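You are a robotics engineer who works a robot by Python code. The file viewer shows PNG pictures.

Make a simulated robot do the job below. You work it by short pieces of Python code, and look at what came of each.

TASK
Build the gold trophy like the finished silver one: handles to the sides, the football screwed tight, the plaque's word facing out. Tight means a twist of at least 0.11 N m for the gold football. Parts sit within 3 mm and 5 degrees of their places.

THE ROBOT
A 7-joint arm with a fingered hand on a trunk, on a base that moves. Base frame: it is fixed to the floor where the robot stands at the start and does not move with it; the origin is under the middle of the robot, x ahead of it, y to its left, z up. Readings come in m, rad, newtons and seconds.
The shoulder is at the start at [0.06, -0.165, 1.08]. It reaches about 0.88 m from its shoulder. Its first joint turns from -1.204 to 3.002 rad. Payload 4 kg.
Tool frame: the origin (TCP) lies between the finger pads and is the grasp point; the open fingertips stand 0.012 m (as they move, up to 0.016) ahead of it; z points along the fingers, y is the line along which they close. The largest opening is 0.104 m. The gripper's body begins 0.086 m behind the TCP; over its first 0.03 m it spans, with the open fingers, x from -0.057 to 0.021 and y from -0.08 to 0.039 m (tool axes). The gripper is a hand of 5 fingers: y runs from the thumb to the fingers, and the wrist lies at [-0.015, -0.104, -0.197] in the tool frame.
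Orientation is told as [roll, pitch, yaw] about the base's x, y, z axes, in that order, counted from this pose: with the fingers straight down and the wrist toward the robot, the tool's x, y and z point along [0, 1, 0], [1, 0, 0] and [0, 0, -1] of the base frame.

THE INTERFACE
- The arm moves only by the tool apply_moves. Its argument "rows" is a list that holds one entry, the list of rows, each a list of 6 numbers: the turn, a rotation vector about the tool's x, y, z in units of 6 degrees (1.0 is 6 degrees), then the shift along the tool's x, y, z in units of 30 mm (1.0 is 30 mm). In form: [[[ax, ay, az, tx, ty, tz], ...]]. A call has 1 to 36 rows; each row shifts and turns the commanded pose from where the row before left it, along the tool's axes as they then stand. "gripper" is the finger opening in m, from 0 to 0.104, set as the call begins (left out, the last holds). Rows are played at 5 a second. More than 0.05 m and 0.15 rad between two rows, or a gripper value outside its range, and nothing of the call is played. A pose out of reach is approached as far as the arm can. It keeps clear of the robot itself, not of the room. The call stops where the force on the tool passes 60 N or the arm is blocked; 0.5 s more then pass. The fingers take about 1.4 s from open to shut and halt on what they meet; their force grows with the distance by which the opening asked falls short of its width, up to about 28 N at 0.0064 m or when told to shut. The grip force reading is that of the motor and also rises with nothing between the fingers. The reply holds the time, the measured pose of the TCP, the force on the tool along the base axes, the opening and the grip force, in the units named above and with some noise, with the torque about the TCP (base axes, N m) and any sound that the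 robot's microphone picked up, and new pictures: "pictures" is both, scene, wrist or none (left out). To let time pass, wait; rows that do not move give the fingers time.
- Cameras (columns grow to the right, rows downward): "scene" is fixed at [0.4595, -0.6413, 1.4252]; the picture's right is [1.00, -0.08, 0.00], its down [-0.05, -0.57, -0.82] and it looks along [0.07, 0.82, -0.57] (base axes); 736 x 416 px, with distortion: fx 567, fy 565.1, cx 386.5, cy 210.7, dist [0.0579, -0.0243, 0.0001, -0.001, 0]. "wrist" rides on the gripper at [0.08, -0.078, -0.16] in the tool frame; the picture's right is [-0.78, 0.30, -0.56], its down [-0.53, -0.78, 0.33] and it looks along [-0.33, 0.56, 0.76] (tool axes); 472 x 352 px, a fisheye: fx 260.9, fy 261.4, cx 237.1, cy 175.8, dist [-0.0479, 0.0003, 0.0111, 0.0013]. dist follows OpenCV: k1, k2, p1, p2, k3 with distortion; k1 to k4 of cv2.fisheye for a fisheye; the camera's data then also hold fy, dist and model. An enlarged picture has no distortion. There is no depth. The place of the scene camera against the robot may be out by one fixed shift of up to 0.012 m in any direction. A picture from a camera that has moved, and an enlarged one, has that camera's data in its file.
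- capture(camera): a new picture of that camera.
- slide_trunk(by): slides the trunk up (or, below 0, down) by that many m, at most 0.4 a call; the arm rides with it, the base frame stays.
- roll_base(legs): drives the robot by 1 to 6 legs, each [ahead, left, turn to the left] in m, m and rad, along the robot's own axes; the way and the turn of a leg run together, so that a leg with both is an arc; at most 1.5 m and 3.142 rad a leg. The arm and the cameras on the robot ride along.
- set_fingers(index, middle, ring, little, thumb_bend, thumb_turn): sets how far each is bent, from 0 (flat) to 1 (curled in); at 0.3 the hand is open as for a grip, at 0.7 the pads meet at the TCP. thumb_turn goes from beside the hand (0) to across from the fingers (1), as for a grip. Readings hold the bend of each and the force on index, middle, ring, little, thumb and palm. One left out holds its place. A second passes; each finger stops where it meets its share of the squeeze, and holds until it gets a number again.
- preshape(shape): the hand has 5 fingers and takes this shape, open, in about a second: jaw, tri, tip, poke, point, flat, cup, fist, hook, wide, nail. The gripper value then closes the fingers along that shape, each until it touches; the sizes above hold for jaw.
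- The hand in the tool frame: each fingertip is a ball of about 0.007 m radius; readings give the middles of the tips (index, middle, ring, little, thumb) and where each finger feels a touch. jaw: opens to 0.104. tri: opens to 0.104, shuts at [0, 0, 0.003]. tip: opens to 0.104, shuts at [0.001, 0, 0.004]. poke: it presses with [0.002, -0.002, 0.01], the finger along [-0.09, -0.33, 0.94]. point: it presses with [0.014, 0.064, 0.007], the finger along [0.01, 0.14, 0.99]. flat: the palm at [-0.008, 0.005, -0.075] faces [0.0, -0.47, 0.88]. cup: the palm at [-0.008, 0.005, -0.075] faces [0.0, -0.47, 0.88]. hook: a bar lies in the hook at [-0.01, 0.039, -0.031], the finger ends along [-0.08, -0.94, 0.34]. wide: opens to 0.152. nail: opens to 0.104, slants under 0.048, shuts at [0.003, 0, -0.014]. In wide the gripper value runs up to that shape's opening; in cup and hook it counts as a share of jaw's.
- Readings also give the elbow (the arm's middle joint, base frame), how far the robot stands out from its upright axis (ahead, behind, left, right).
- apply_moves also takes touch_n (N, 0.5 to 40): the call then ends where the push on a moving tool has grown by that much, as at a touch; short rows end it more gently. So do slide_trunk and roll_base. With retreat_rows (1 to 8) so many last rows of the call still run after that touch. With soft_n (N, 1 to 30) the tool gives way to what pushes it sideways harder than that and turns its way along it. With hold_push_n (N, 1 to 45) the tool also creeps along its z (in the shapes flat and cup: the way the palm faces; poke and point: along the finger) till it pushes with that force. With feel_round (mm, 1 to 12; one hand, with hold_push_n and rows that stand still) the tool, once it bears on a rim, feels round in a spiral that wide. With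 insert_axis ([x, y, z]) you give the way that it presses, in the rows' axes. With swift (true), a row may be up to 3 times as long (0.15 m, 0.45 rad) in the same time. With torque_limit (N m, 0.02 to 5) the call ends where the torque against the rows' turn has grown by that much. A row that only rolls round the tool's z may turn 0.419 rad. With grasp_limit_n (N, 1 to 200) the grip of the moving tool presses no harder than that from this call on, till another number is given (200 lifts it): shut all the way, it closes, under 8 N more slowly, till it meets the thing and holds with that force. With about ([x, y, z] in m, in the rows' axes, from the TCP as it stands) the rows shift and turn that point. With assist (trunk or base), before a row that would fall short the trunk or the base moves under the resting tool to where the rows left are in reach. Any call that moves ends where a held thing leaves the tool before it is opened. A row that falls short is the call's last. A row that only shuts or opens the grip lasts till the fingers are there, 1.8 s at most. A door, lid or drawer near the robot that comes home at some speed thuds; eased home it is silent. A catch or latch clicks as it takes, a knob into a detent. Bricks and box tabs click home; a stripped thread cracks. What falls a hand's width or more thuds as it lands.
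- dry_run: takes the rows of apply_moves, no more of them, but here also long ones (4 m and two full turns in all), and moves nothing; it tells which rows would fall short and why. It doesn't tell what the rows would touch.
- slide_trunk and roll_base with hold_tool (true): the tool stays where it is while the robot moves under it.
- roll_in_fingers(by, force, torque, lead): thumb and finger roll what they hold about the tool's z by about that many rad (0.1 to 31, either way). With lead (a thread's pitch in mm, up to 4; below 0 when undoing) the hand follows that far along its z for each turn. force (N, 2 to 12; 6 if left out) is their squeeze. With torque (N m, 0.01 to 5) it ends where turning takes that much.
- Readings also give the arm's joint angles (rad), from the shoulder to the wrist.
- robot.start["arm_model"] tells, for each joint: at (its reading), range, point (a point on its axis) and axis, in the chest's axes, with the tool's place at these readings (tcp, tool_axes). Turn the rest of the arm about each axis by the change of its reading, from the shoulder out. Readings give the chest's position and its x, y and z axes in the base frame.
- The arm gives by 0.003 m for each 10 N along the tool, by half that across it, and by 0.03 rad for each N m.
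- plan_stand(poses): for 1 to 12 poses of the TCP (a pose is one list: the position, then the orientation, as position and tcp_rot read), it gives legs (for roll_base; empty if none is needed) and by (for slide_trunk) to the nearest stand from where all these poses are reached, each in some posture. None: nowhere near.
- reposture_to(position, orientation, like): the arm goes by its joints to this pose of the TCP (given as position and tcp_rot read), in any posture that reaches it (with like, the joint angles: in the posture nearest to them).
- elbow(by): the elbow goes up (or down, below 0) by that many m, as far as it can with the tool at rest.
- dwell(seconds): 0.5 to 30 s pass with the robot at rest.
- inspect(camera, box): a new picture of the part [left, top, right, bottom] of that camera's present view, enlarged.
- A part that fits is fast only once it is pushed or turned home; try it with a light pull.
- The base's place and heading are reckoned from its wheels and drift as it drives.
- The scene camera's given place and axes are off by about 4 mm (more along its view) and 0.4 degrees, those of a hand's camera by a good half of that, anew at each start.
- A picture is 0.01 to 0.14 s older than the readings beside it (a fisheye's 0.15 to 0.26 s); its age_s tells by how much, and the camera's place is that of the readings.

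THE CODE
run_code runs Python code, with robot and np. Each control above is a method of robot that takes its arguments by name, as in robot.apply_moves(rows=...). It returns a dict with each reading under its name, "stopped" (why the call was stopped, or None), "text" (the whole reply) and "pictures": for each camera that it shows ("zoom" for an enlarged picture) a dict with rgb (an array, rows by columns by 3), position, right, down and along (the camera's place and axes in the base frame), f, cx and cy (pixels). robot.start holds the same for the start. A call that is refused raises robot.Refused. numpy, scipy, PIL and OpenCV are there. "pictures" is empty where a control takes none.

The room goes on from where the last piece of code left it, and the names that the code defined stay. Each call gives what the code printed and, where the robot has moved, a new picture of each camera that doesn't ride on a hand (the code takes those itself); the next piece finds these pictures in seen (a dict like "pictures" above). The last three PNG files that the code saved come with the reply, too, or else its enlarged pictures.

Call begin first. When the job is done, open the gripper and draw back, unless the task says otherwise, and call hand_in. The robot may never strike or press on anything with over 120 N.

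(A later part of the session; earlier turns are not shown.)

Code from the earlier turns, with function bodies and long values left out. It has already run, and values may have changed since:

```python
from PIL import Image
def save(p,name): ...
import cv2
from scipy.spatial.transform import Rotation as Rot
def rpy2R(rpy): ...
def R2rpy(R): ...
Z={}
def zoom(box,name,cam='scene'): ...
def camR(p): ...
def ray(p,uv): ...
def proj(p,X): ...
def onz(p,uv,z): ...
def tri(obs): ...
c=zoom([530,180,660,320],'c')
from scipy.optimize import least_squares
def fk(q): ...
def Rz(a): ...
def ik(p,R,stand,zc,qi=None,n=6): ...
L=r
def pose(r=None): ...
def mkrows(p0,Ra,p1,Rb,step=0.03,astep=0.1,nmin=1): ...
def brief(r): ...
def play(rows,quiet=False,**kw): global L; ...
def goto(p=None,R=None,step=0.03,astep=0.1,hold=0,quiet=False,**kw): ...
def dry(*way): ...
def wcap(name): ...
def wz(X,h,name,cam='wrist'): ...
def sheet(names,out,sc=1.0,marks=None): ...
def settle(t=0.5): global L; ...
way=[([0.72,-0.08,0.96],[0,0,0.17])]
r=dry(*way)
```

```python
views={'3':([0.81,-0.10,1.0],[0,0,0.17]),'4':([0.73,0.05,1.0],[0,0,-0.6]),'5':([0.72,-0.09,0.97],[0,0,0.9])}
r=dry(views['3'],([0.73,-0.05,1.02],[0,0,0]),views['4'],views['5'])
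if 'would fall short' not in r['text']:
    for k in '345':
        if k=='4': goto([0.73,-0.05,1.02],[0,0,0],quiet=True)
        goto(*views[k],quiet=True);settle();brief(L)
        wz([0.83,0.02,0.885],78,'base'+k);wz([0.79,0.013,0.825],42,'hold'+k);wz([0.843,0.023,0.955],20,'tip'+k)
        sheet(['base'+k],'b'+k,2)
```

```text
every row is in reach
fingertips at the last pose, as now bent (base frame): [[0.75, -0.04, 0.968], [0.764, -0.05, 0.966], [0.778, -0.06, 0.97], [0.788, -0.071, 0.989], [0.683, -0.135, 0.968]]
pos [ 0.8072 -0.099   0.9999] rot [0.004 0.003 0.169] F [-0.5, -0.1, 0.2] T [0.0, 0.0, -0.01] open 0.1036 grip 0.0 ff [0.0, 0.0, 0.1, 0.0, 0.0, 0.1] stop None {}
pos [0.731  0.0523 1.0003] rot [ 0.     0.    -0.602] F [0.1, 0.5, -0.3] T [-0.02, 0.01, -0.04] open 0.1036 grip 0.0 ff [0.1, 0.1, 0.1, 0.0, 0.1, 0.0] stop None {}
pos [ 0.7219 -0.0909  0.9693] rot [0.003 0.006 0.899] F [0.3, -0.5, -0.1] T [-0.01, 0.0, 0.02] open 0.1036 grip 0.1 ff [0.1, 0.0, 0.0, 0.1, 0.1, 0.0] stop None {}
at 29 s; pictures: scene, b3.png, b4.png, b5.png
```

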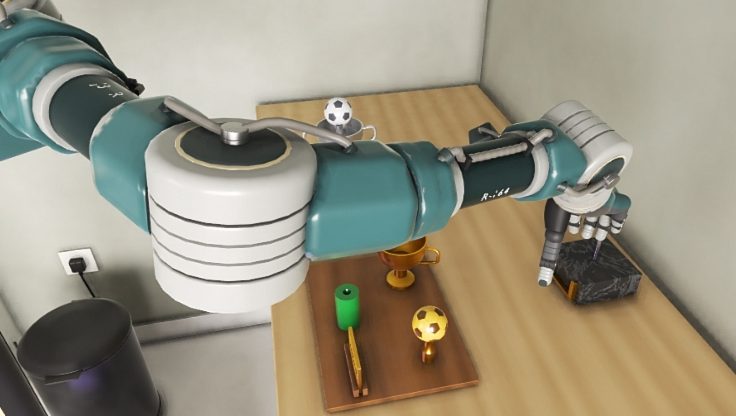

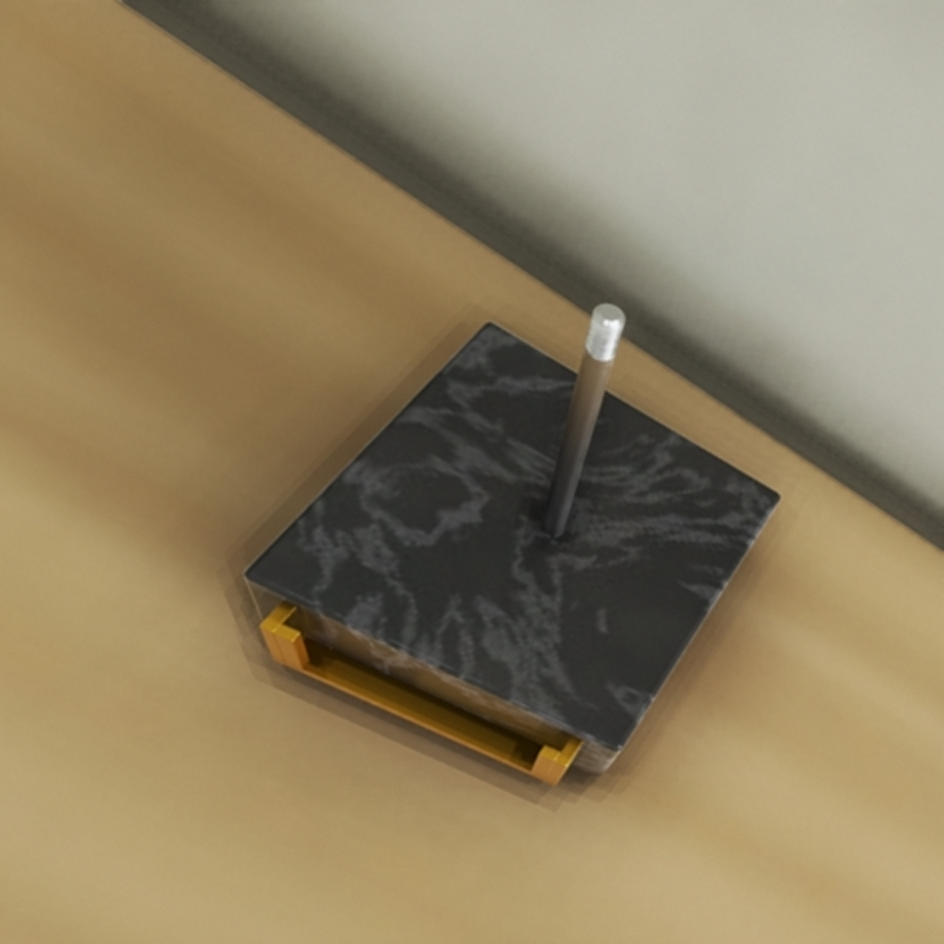

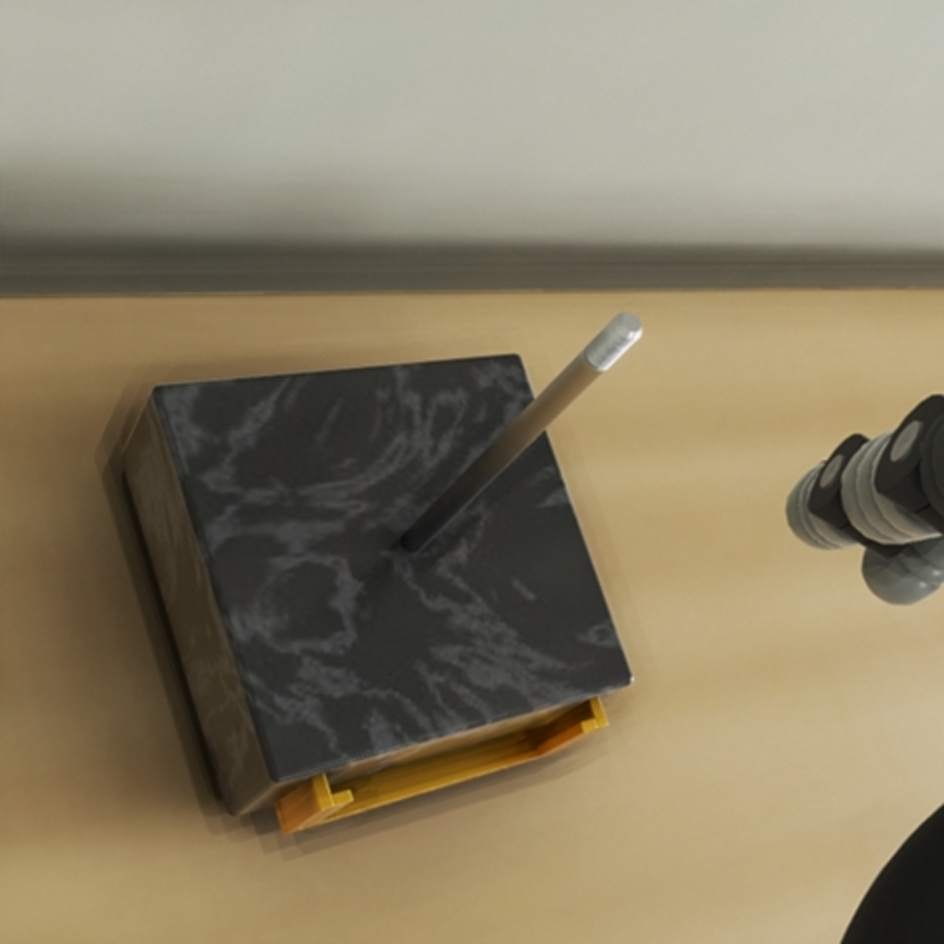

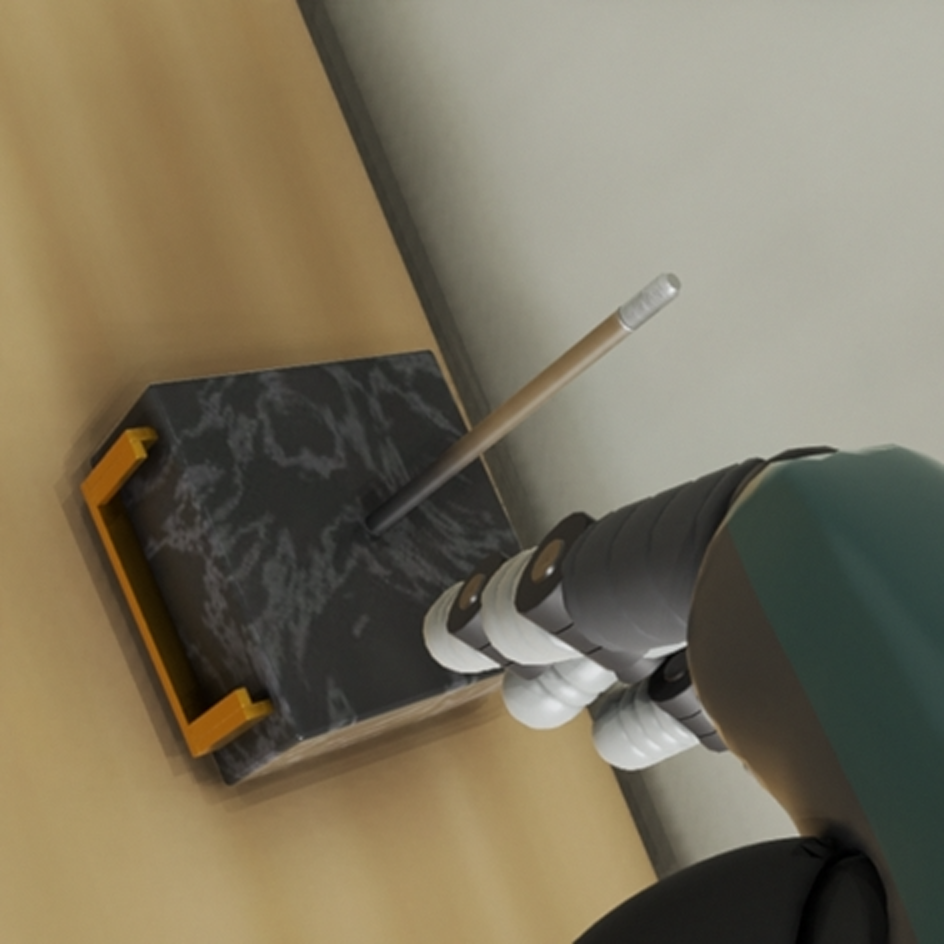

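```python
sheet(['hold3'],'a',2);sheet(['hold4'],'b',2);sheet(['tip2','tip3','tip4','tip5'],'c',0.75)
```

```text
at 29 s; pictures: a.png, b.png, c.png
```

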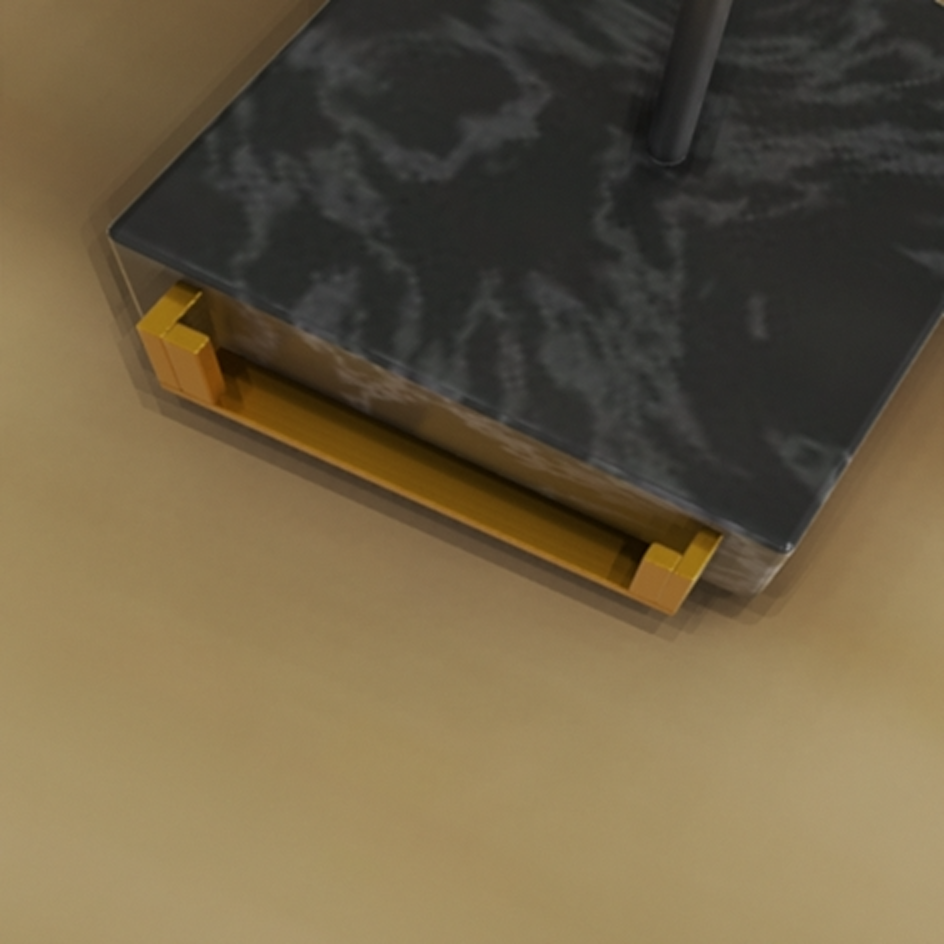

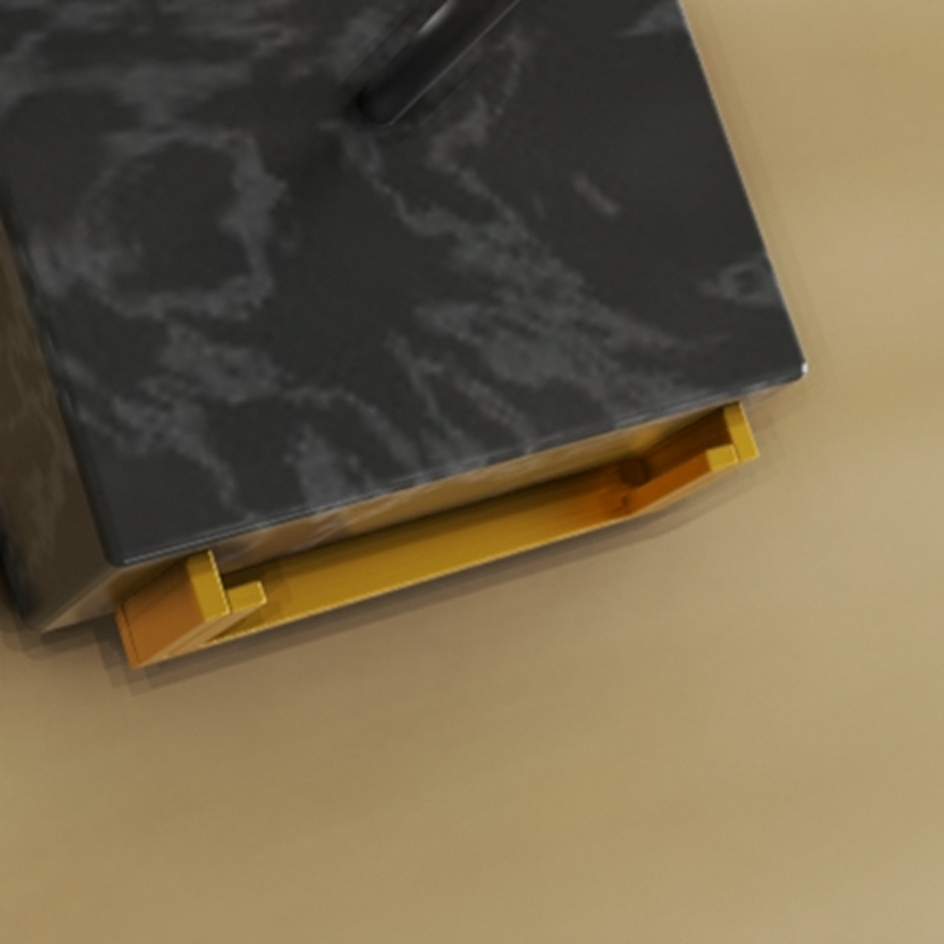

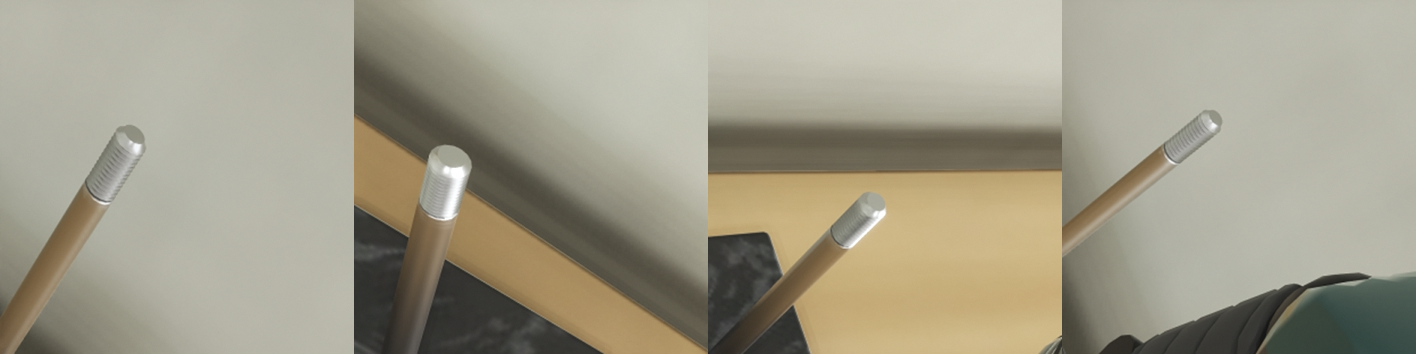

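```python
OBS=[]
def ob(img,sc,off=0,**pts):
    for k,uv in pts.items(): OBS.append((img,k,((uv[0]-off+0.5)/sc-0.5,(uv[1]+0.5)/sc-0.5)))
Z['sbase']=c
ob('base1',2,tip=(625,266),A=(346,390),B=(658,579),C=(580,809),D=(222,627),hLb=(221,748),hRb=(497,881))
ob('base2',2,A=(380,402),B=(667,611),C=(538,852),D=(180,632),hLb=(176,747),hRb=(451,905))
ob('hold2',1.5,hL=(78,216),hR=(531,486),lipL=(130,243),lipR=(492,461),inL=(125,194),inR=(536,443))
ob('base3',2,A=(489,322),B=(781,496),C=(622,748),D=(244,574))
ob('hold3',2,hL=(137,324),hR=(696,580),hLb=(160,387),hRb=(674,615),lipL=(196,352),lipR=(643,558),inL=(202,291),inR=(703,529))
ob('base4',2,A=(154,387),B=(519,354),C=(633,682),D=(274,782))
ob('hold4',2,hL=(205,618),hR=(759,456),hLb=(134,668),lipL=(265,601),lipR=(712,470),inL=(210,551),inR=(724,408))
ob('base5',2,A=(431,351),D=(150,384),hLb=(82,488),hRb=(196,757))
ob('tip2',.75,0,tip=(131,134));ob('tip3',.75,354,tip=(451,157));ob('tip4',.75,708,tip=(875,202));ob('tip5',.75,1062,tip=(1214,118))
ob('sbase',1,tip=(419,46),A=(397,164),B=(507,280),D=(238,195))
CAL=np.zeros(12)
def corr(p,cal=None):
    cal=CAL if cal is None else cal
    k=cal[6:] if abs(p['position'][2]-1.4252)<1e-3 and abs(p['position'][1]+0.6413)<1e-3 else cal[:6]
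    M=camR(p);U,_,V=np.linalg.svd(M);M=U@V
    q=dict(p);M2=Rot.from_rotvec(k[3:]).as_matrix()@M
    q['position']=np.array(p['position'])+M.T@k[:3];q['right'],q['down'],q['along']=M2;return q
def bundle():
    global CAL,PTS
    names=sorted({k for _,k,_ in OBS if sum(o[1]==k for o in OBS)>1})
    X0=np.array([tri([(Z[i],uv) for i,kk,uv in OBS if kk==k])[0] for k in names])
    obs=[o for o in OBS if o[1] in names]
    def res(x,show=False):
        cal=x[:12];X=x[12:].reshape(-1,3);cs={i:corr(Z[i],cal) for i in {o[0] for o in obs}};out=[]
        for i,k,uv in obs:
            p=cs[i];P=X[names.index(k)];d=(P-p['position'])@p['along']
            e=(proj(p,P)-uv)*d/p['f']*1000
            if show and np.linalg.norm(e)>0.6:print(i,k,e.round(2))
            out+=list(e/0.3)
        return np.r_[out,cal[:3]/0.002,cal[3:6]/0.004,cal[6:9]/0.01,cal[9:]/0.01]
    s=least_squares(res,np.r_[np.zeros(12),X0.ravel()],loss='soft_l1',x_scale=0.001)
    CAL=s.x[:12];PTS=dict(zip(names,s.x[12:].reshape(-1,3)))
    e=res(s.x,True)[:-12]*0.3;print('rms mm',e.std(),'cal',CAL)
    for k,x in zip(names,X0):print(k,PTS[k],'raw',x)
bundle()
P=PTS
for a,b in ['AB','BC','CD','DA',('hL','hR'),('hLb','hRb'),('lipL','lipR'),('inL','inR')]:
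    d=P[a]-P[b];print(a,b,np.linalg.norm(d).round(4),np.degrees(np.arctan2(d[1],d[0])).round(2))
print((P['A']+P['B']+P['C']+P['D'])/4)
```

```text
base2 hRb [-0.09 -0.68]
base3 C [-0.39  0.88]
hold3 hLb [0.23 0.56]
base5 hLb [-0.71 -0.57]
tip4 tip [-0.59  0.78]
rms mm 0.2944924929276866 cal [-0.0023 -0.0038 -0.0007  0.0125 -0.0051  0.0005 -0.0042 -0.0105  0.0226  0.0086  0.0024 -0.0015]
A [0.8709 0.0899 0.8426] raw [0.877  0.0915 0.8387]
B [ 0.8896 -0.0067  0.8426] raw [ 0.8984 -0.0075  0.8364]
C [ 0.7931 -0.0249  0.8439] raw [ 0.7935 -0.0247  0.8455]
D [0.7748 0.0716 0.8424] raw [0.7781 0.0716 0.8401]
hL [0.7678 0.0606 0.8388] raw [0.7678 0.0599 0.8394]
hLb [0.7674 0.0602 0.8071] raw [0.7675 0.0602 0.8091]
hR [ 0.7824 -0.0175  0.8395] raw [ 0.7832 -0.0181  0.8396]
hRb [ 0.7829 -0.0176  0.8075] raw [ 0.783  -0.0174  0.8097]
inL [0.7759 0.059  0.8385] raw [0.776  0.0584 0.8392]
inR [ 0.7892 -0.013   0.8401] raw [ 0.7899 -0.0137  0.84  ]
lipL [0.7693 0.053  0.8391] raw [0.7694 0.0523 0.8396]
lipR [ 0.7808 -0.0097  0.8402] raw [ 0.7815 -0.0104  0.8402]
tip [0.8322 0.0335 0.9621] raw [0.8376 0.0328 0.9597]
A B 0.0983 101.01
B C 0.0982 10.72
C D 0.0983 -79.24
D A 0.0978 -169.25
hL hR 0.0794 100.66
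hLb hRb 0.0794 101.23
lipL lipR 0.0637 100.42
inL inR 0.0732 100.43
[0.8321 0.0325 0.8429]
at 29 s; pictures: none, as the robot has not moved
```

```python
def wz(X,h,name,cam='wrist'):
    p=robot.capture(camera=cam)['pictures'][cam]
    u,v=proj(corr(p),X);H,W=p['rgb'].shape[:2]
    b=[max(0,u-h),max(0,v-h),min(W,u+h),min(H,v+h)]
    if b[2]-b[0]<8 or b[3]-b[1]<8: print(name,'out of view');return None
    r=robot.inspect(camera=cam,box=[int(round(x)) for x in b]);z=r['pictures']['zoom'];z['tcp']=pose();Z[name]=z
    return z
way=[([0.62,-0.12,1.0],[0,0,0.3]),([0.52,-0.19,0.97],[0,-0.5,0.0])]
r=dry(*way)
if 'would fall short' not in r['text']:
    for w in way: goto(*w,quiet=True)
    settle();brief(L);print(L['joint angles'],L['elbow'],L['chest position'])
    wcap('v6')
    wz([0.536,0.034,0.86],55,'cup6');wz([0.451,-0.049,0.84],45,'col6');wz([0.56,-0.123,0.855],50,'ball6');wz([0.457,-0.145,0.83],55,'pl6')
    sheet(['cup6','col6'],'a',1.5);sheet(['ball6','pl6'],'b',1.5)
```

```text
every row is in reach
fingertips at the last pose, as now bent (base frame): [[0.572, -0.185, 0.993], [0.573, -0.202, 0.993], [0.571, -0.219, 0.997], [0.561, -0.234, 1.012], [0.469, -0.191, 0.938]]
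pos [ 0.522  -0.1888  0.9721] rot [-0.002 -0.493  0.006] F [1.6, -0.6, -0.1] T [-0.04, -0.01, 0.03] open 0.1036 grip 0.1 ff [0.0, 0.0, 0.0, 0.0, 0.0, 0.0] stop None {}
[1.745, 2.555, -2.211, 2.475, -0.117, -0.773, 1.414] [0.1011, -0.4087, 1.1695] [0.002, -0.0022, 1.2296]
at 34 s; pictures: scene, v6.png, a.png, b.png
```

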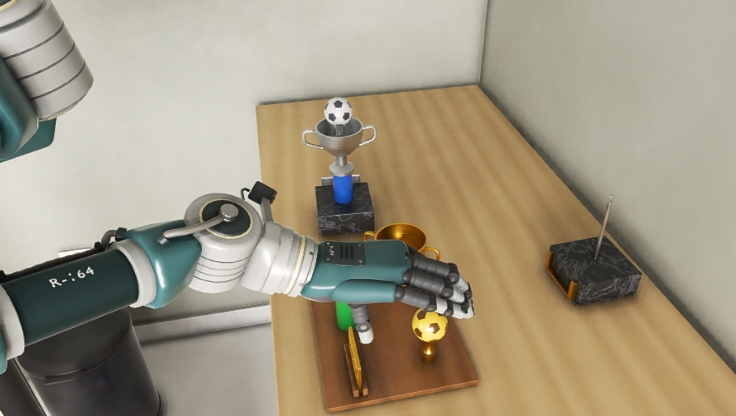

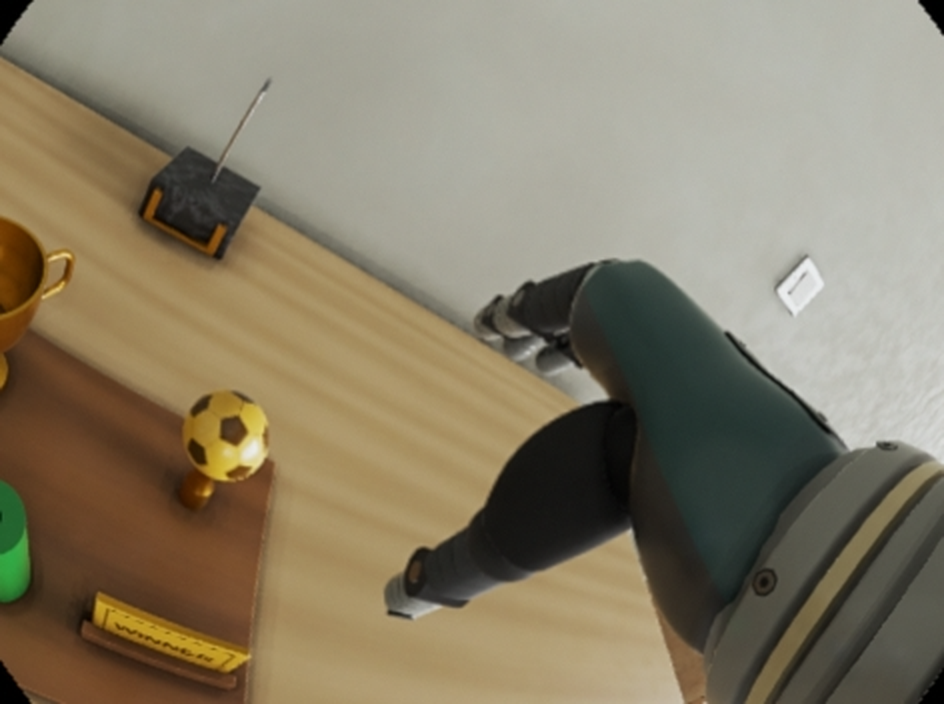

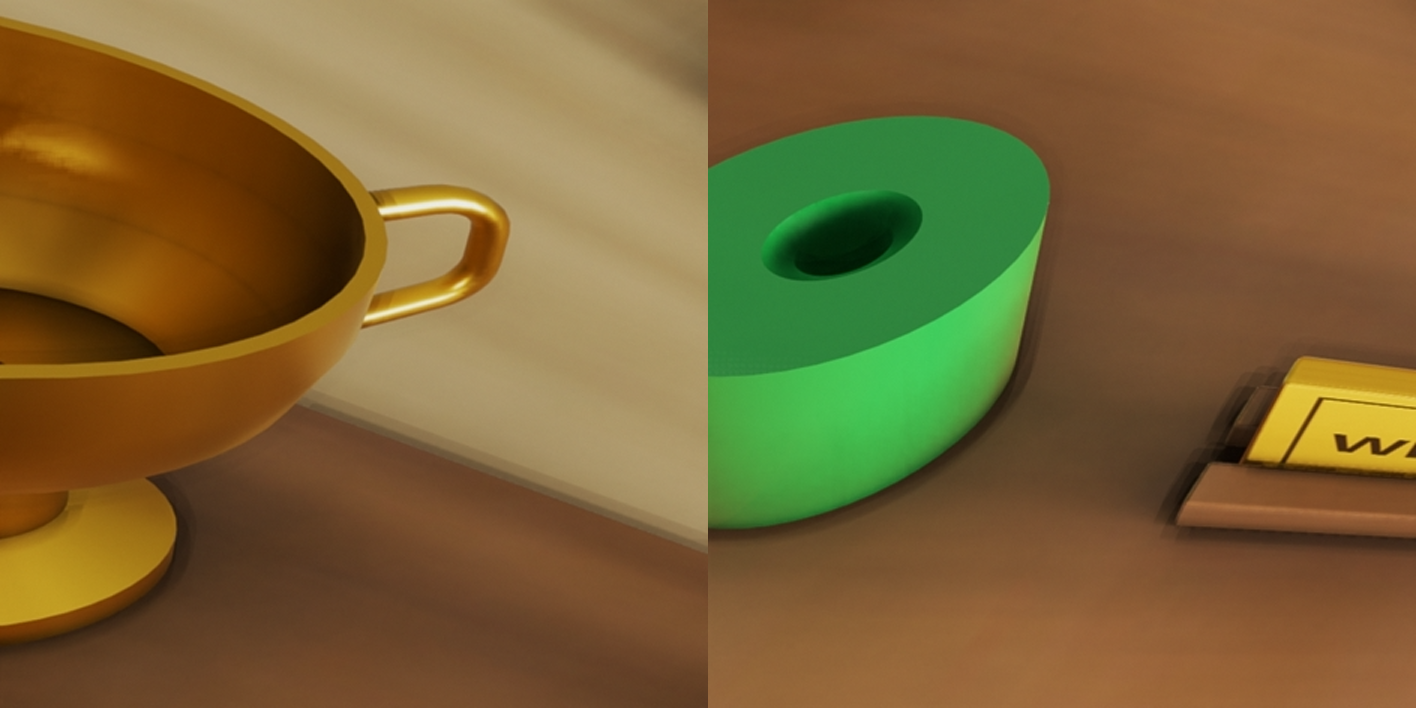

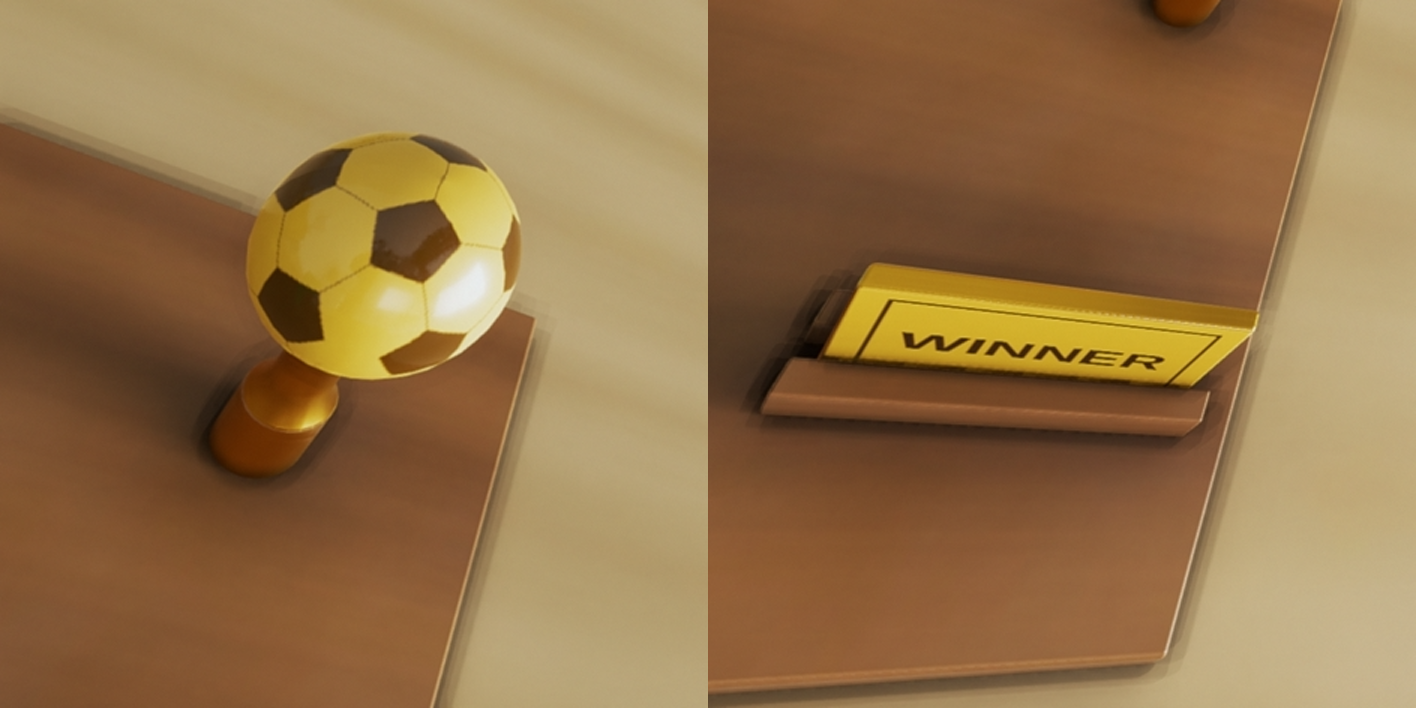

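```python
wz([0.82,0.03,0.89],50,'base6');sheet(['base6'],'a',2)
views={'7':([0.61,-0.04,0.99],[0,0,0.9]),'8':([0.56,-0.12,0.98],[0,0,-0.5])}
r=dry(([0.58,-0.14,1.0],[0,0,0.2]),views['7'],views['8'])
if 'would fall short' not in r['text']:
    goto([0.58,-0.14,1.0],[0,0,0.2],quiet=True)
    for k in '78':
        goto(*views[k],quiet=True);settle();brief(L)
        wz([0.53,0.04,0.87],58,'cup'+k);wz([0.446,-0.042,0.85],35,'col'+k);wz([0.555,-0.115,0.865],35,'ball'+k);wz([0.452,-0.138,0.83],48,'pl'+k)
        a=[np.asarray(Z[n+k]['rgb']).astype(np.uint8) for n in ['cup','col','ball','pl']]
        Image.fromarray(np.vstack([np.hstack(a[:2]),np.hstack(a[2:])])).save('q'+k+'.png')
```

```text
every row is in reach
fingertips at the last pose, as now bent (base frame): [[0.613, -0.143, 0.977], [0.606, -0.158, 0.976], [0.597, -0.173, 0.98], [0.588, -0.185, 0.999], [0.507, -0.092, 0.977]]
pos [ 0.61   -0.0391  0.9902] rot [0.002 0.002 0.901] F [-0.9, 0.6, 0.8] T [-0.01, 0.03, 0.02] open 0.1036 grip 0.0 ff [0.1, 0.0, 0.0, 0.0, 0.1, 0.0] stop None {}
pos [ 0.5592 -0.1194  0.9792] rot [ 0.    -0.003 -0.502] F [0.1, -0.4, 0.6] T [-0.01, -0.01, 0.0] open 0.1036 grip 0.1 ff [0.0, 0.0, 0.0, 0.0, 0.0, 0.0] stop None {}
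at 42 s; pictures: scene, a.png, q7.png, q8.png
```

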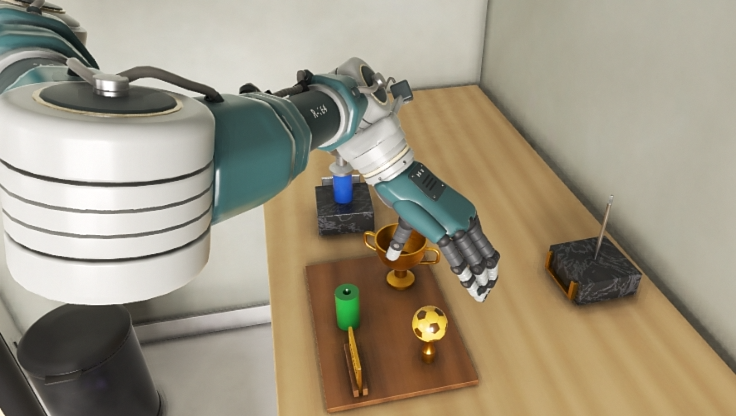

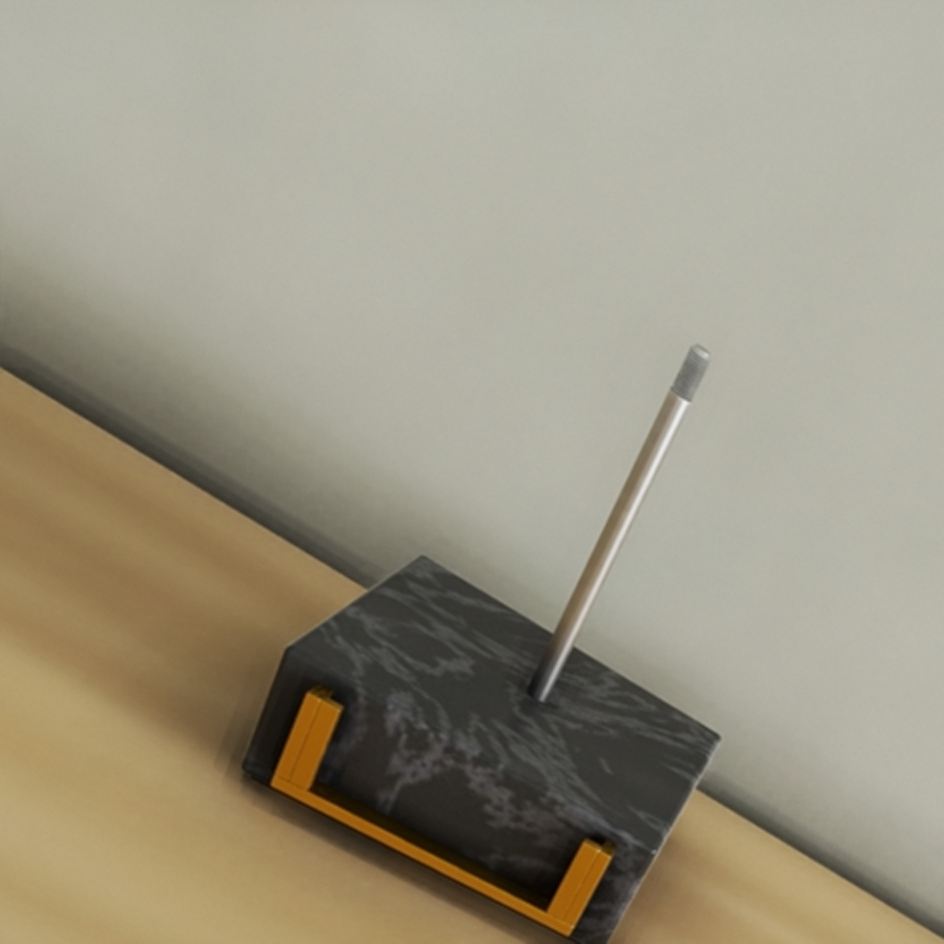

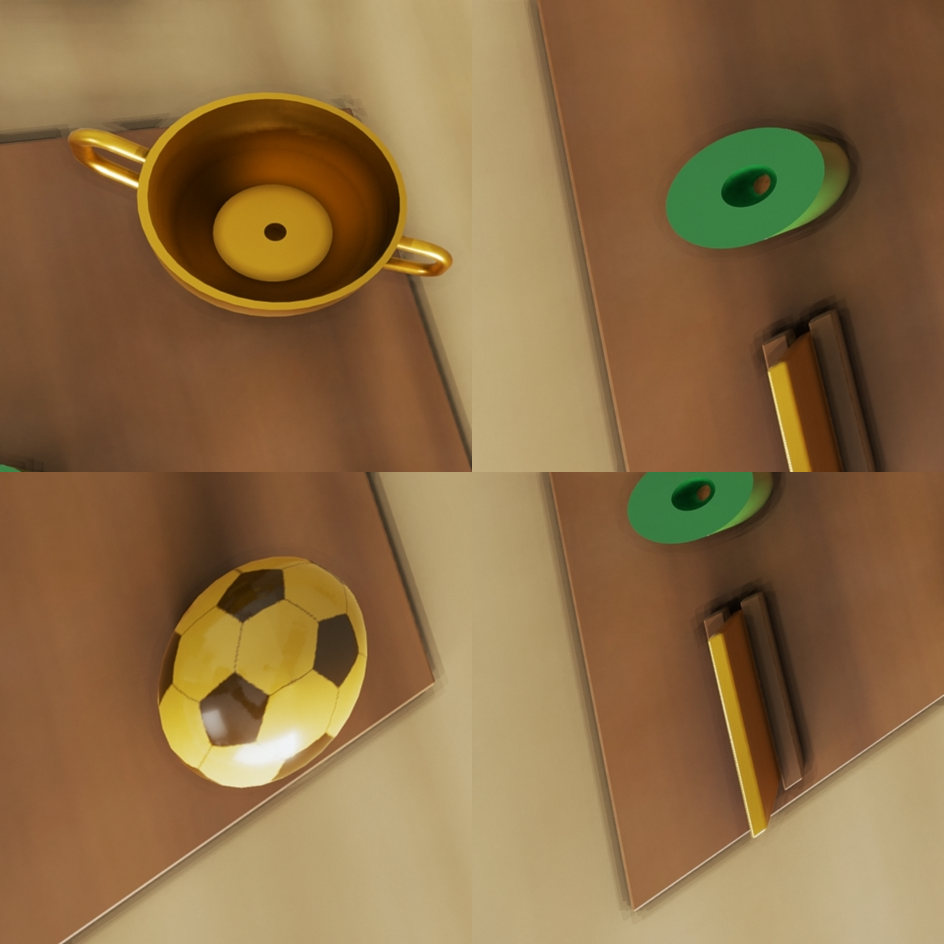

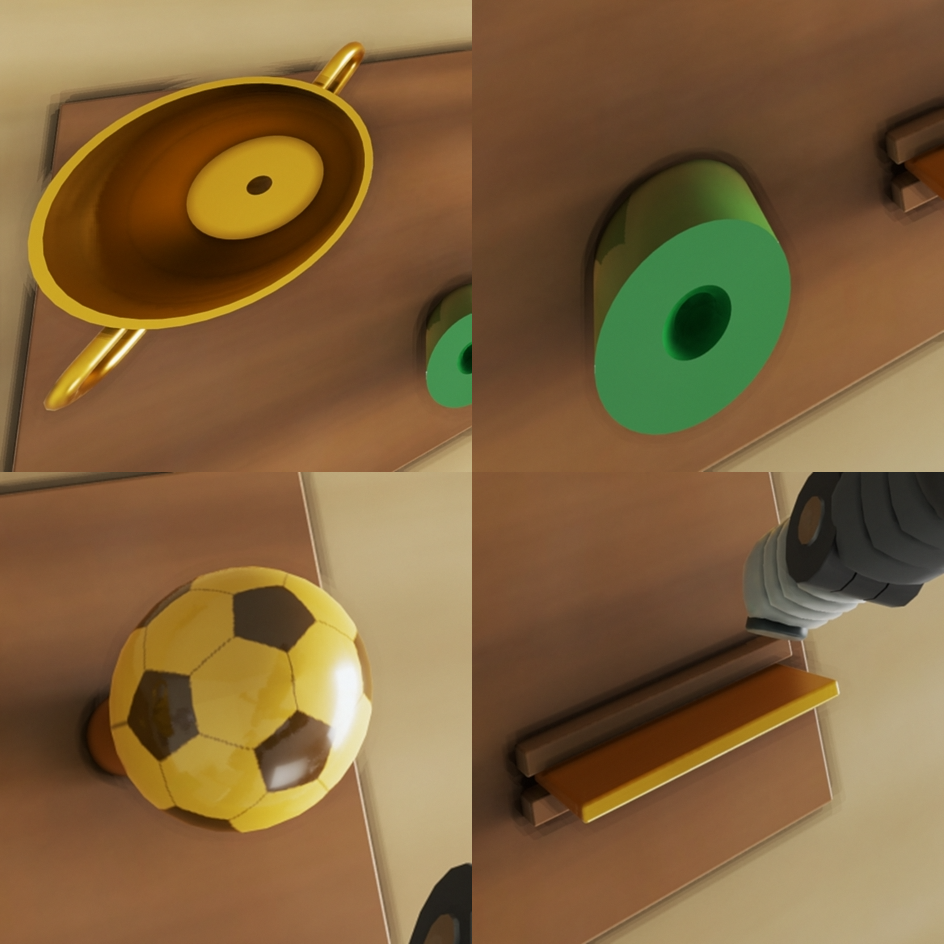

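```python
zoom([315,270,400,405],'s1');zoom([395,295,490,395],'s2');zoom([535,185,655,315],'s3')
sheet(['s1'],'a',2);sheet(['s2'],'b',2);sheet(['s3'],'c',2)
```

```text
at 42 s; pictures: a.png, b.png, c.png
```

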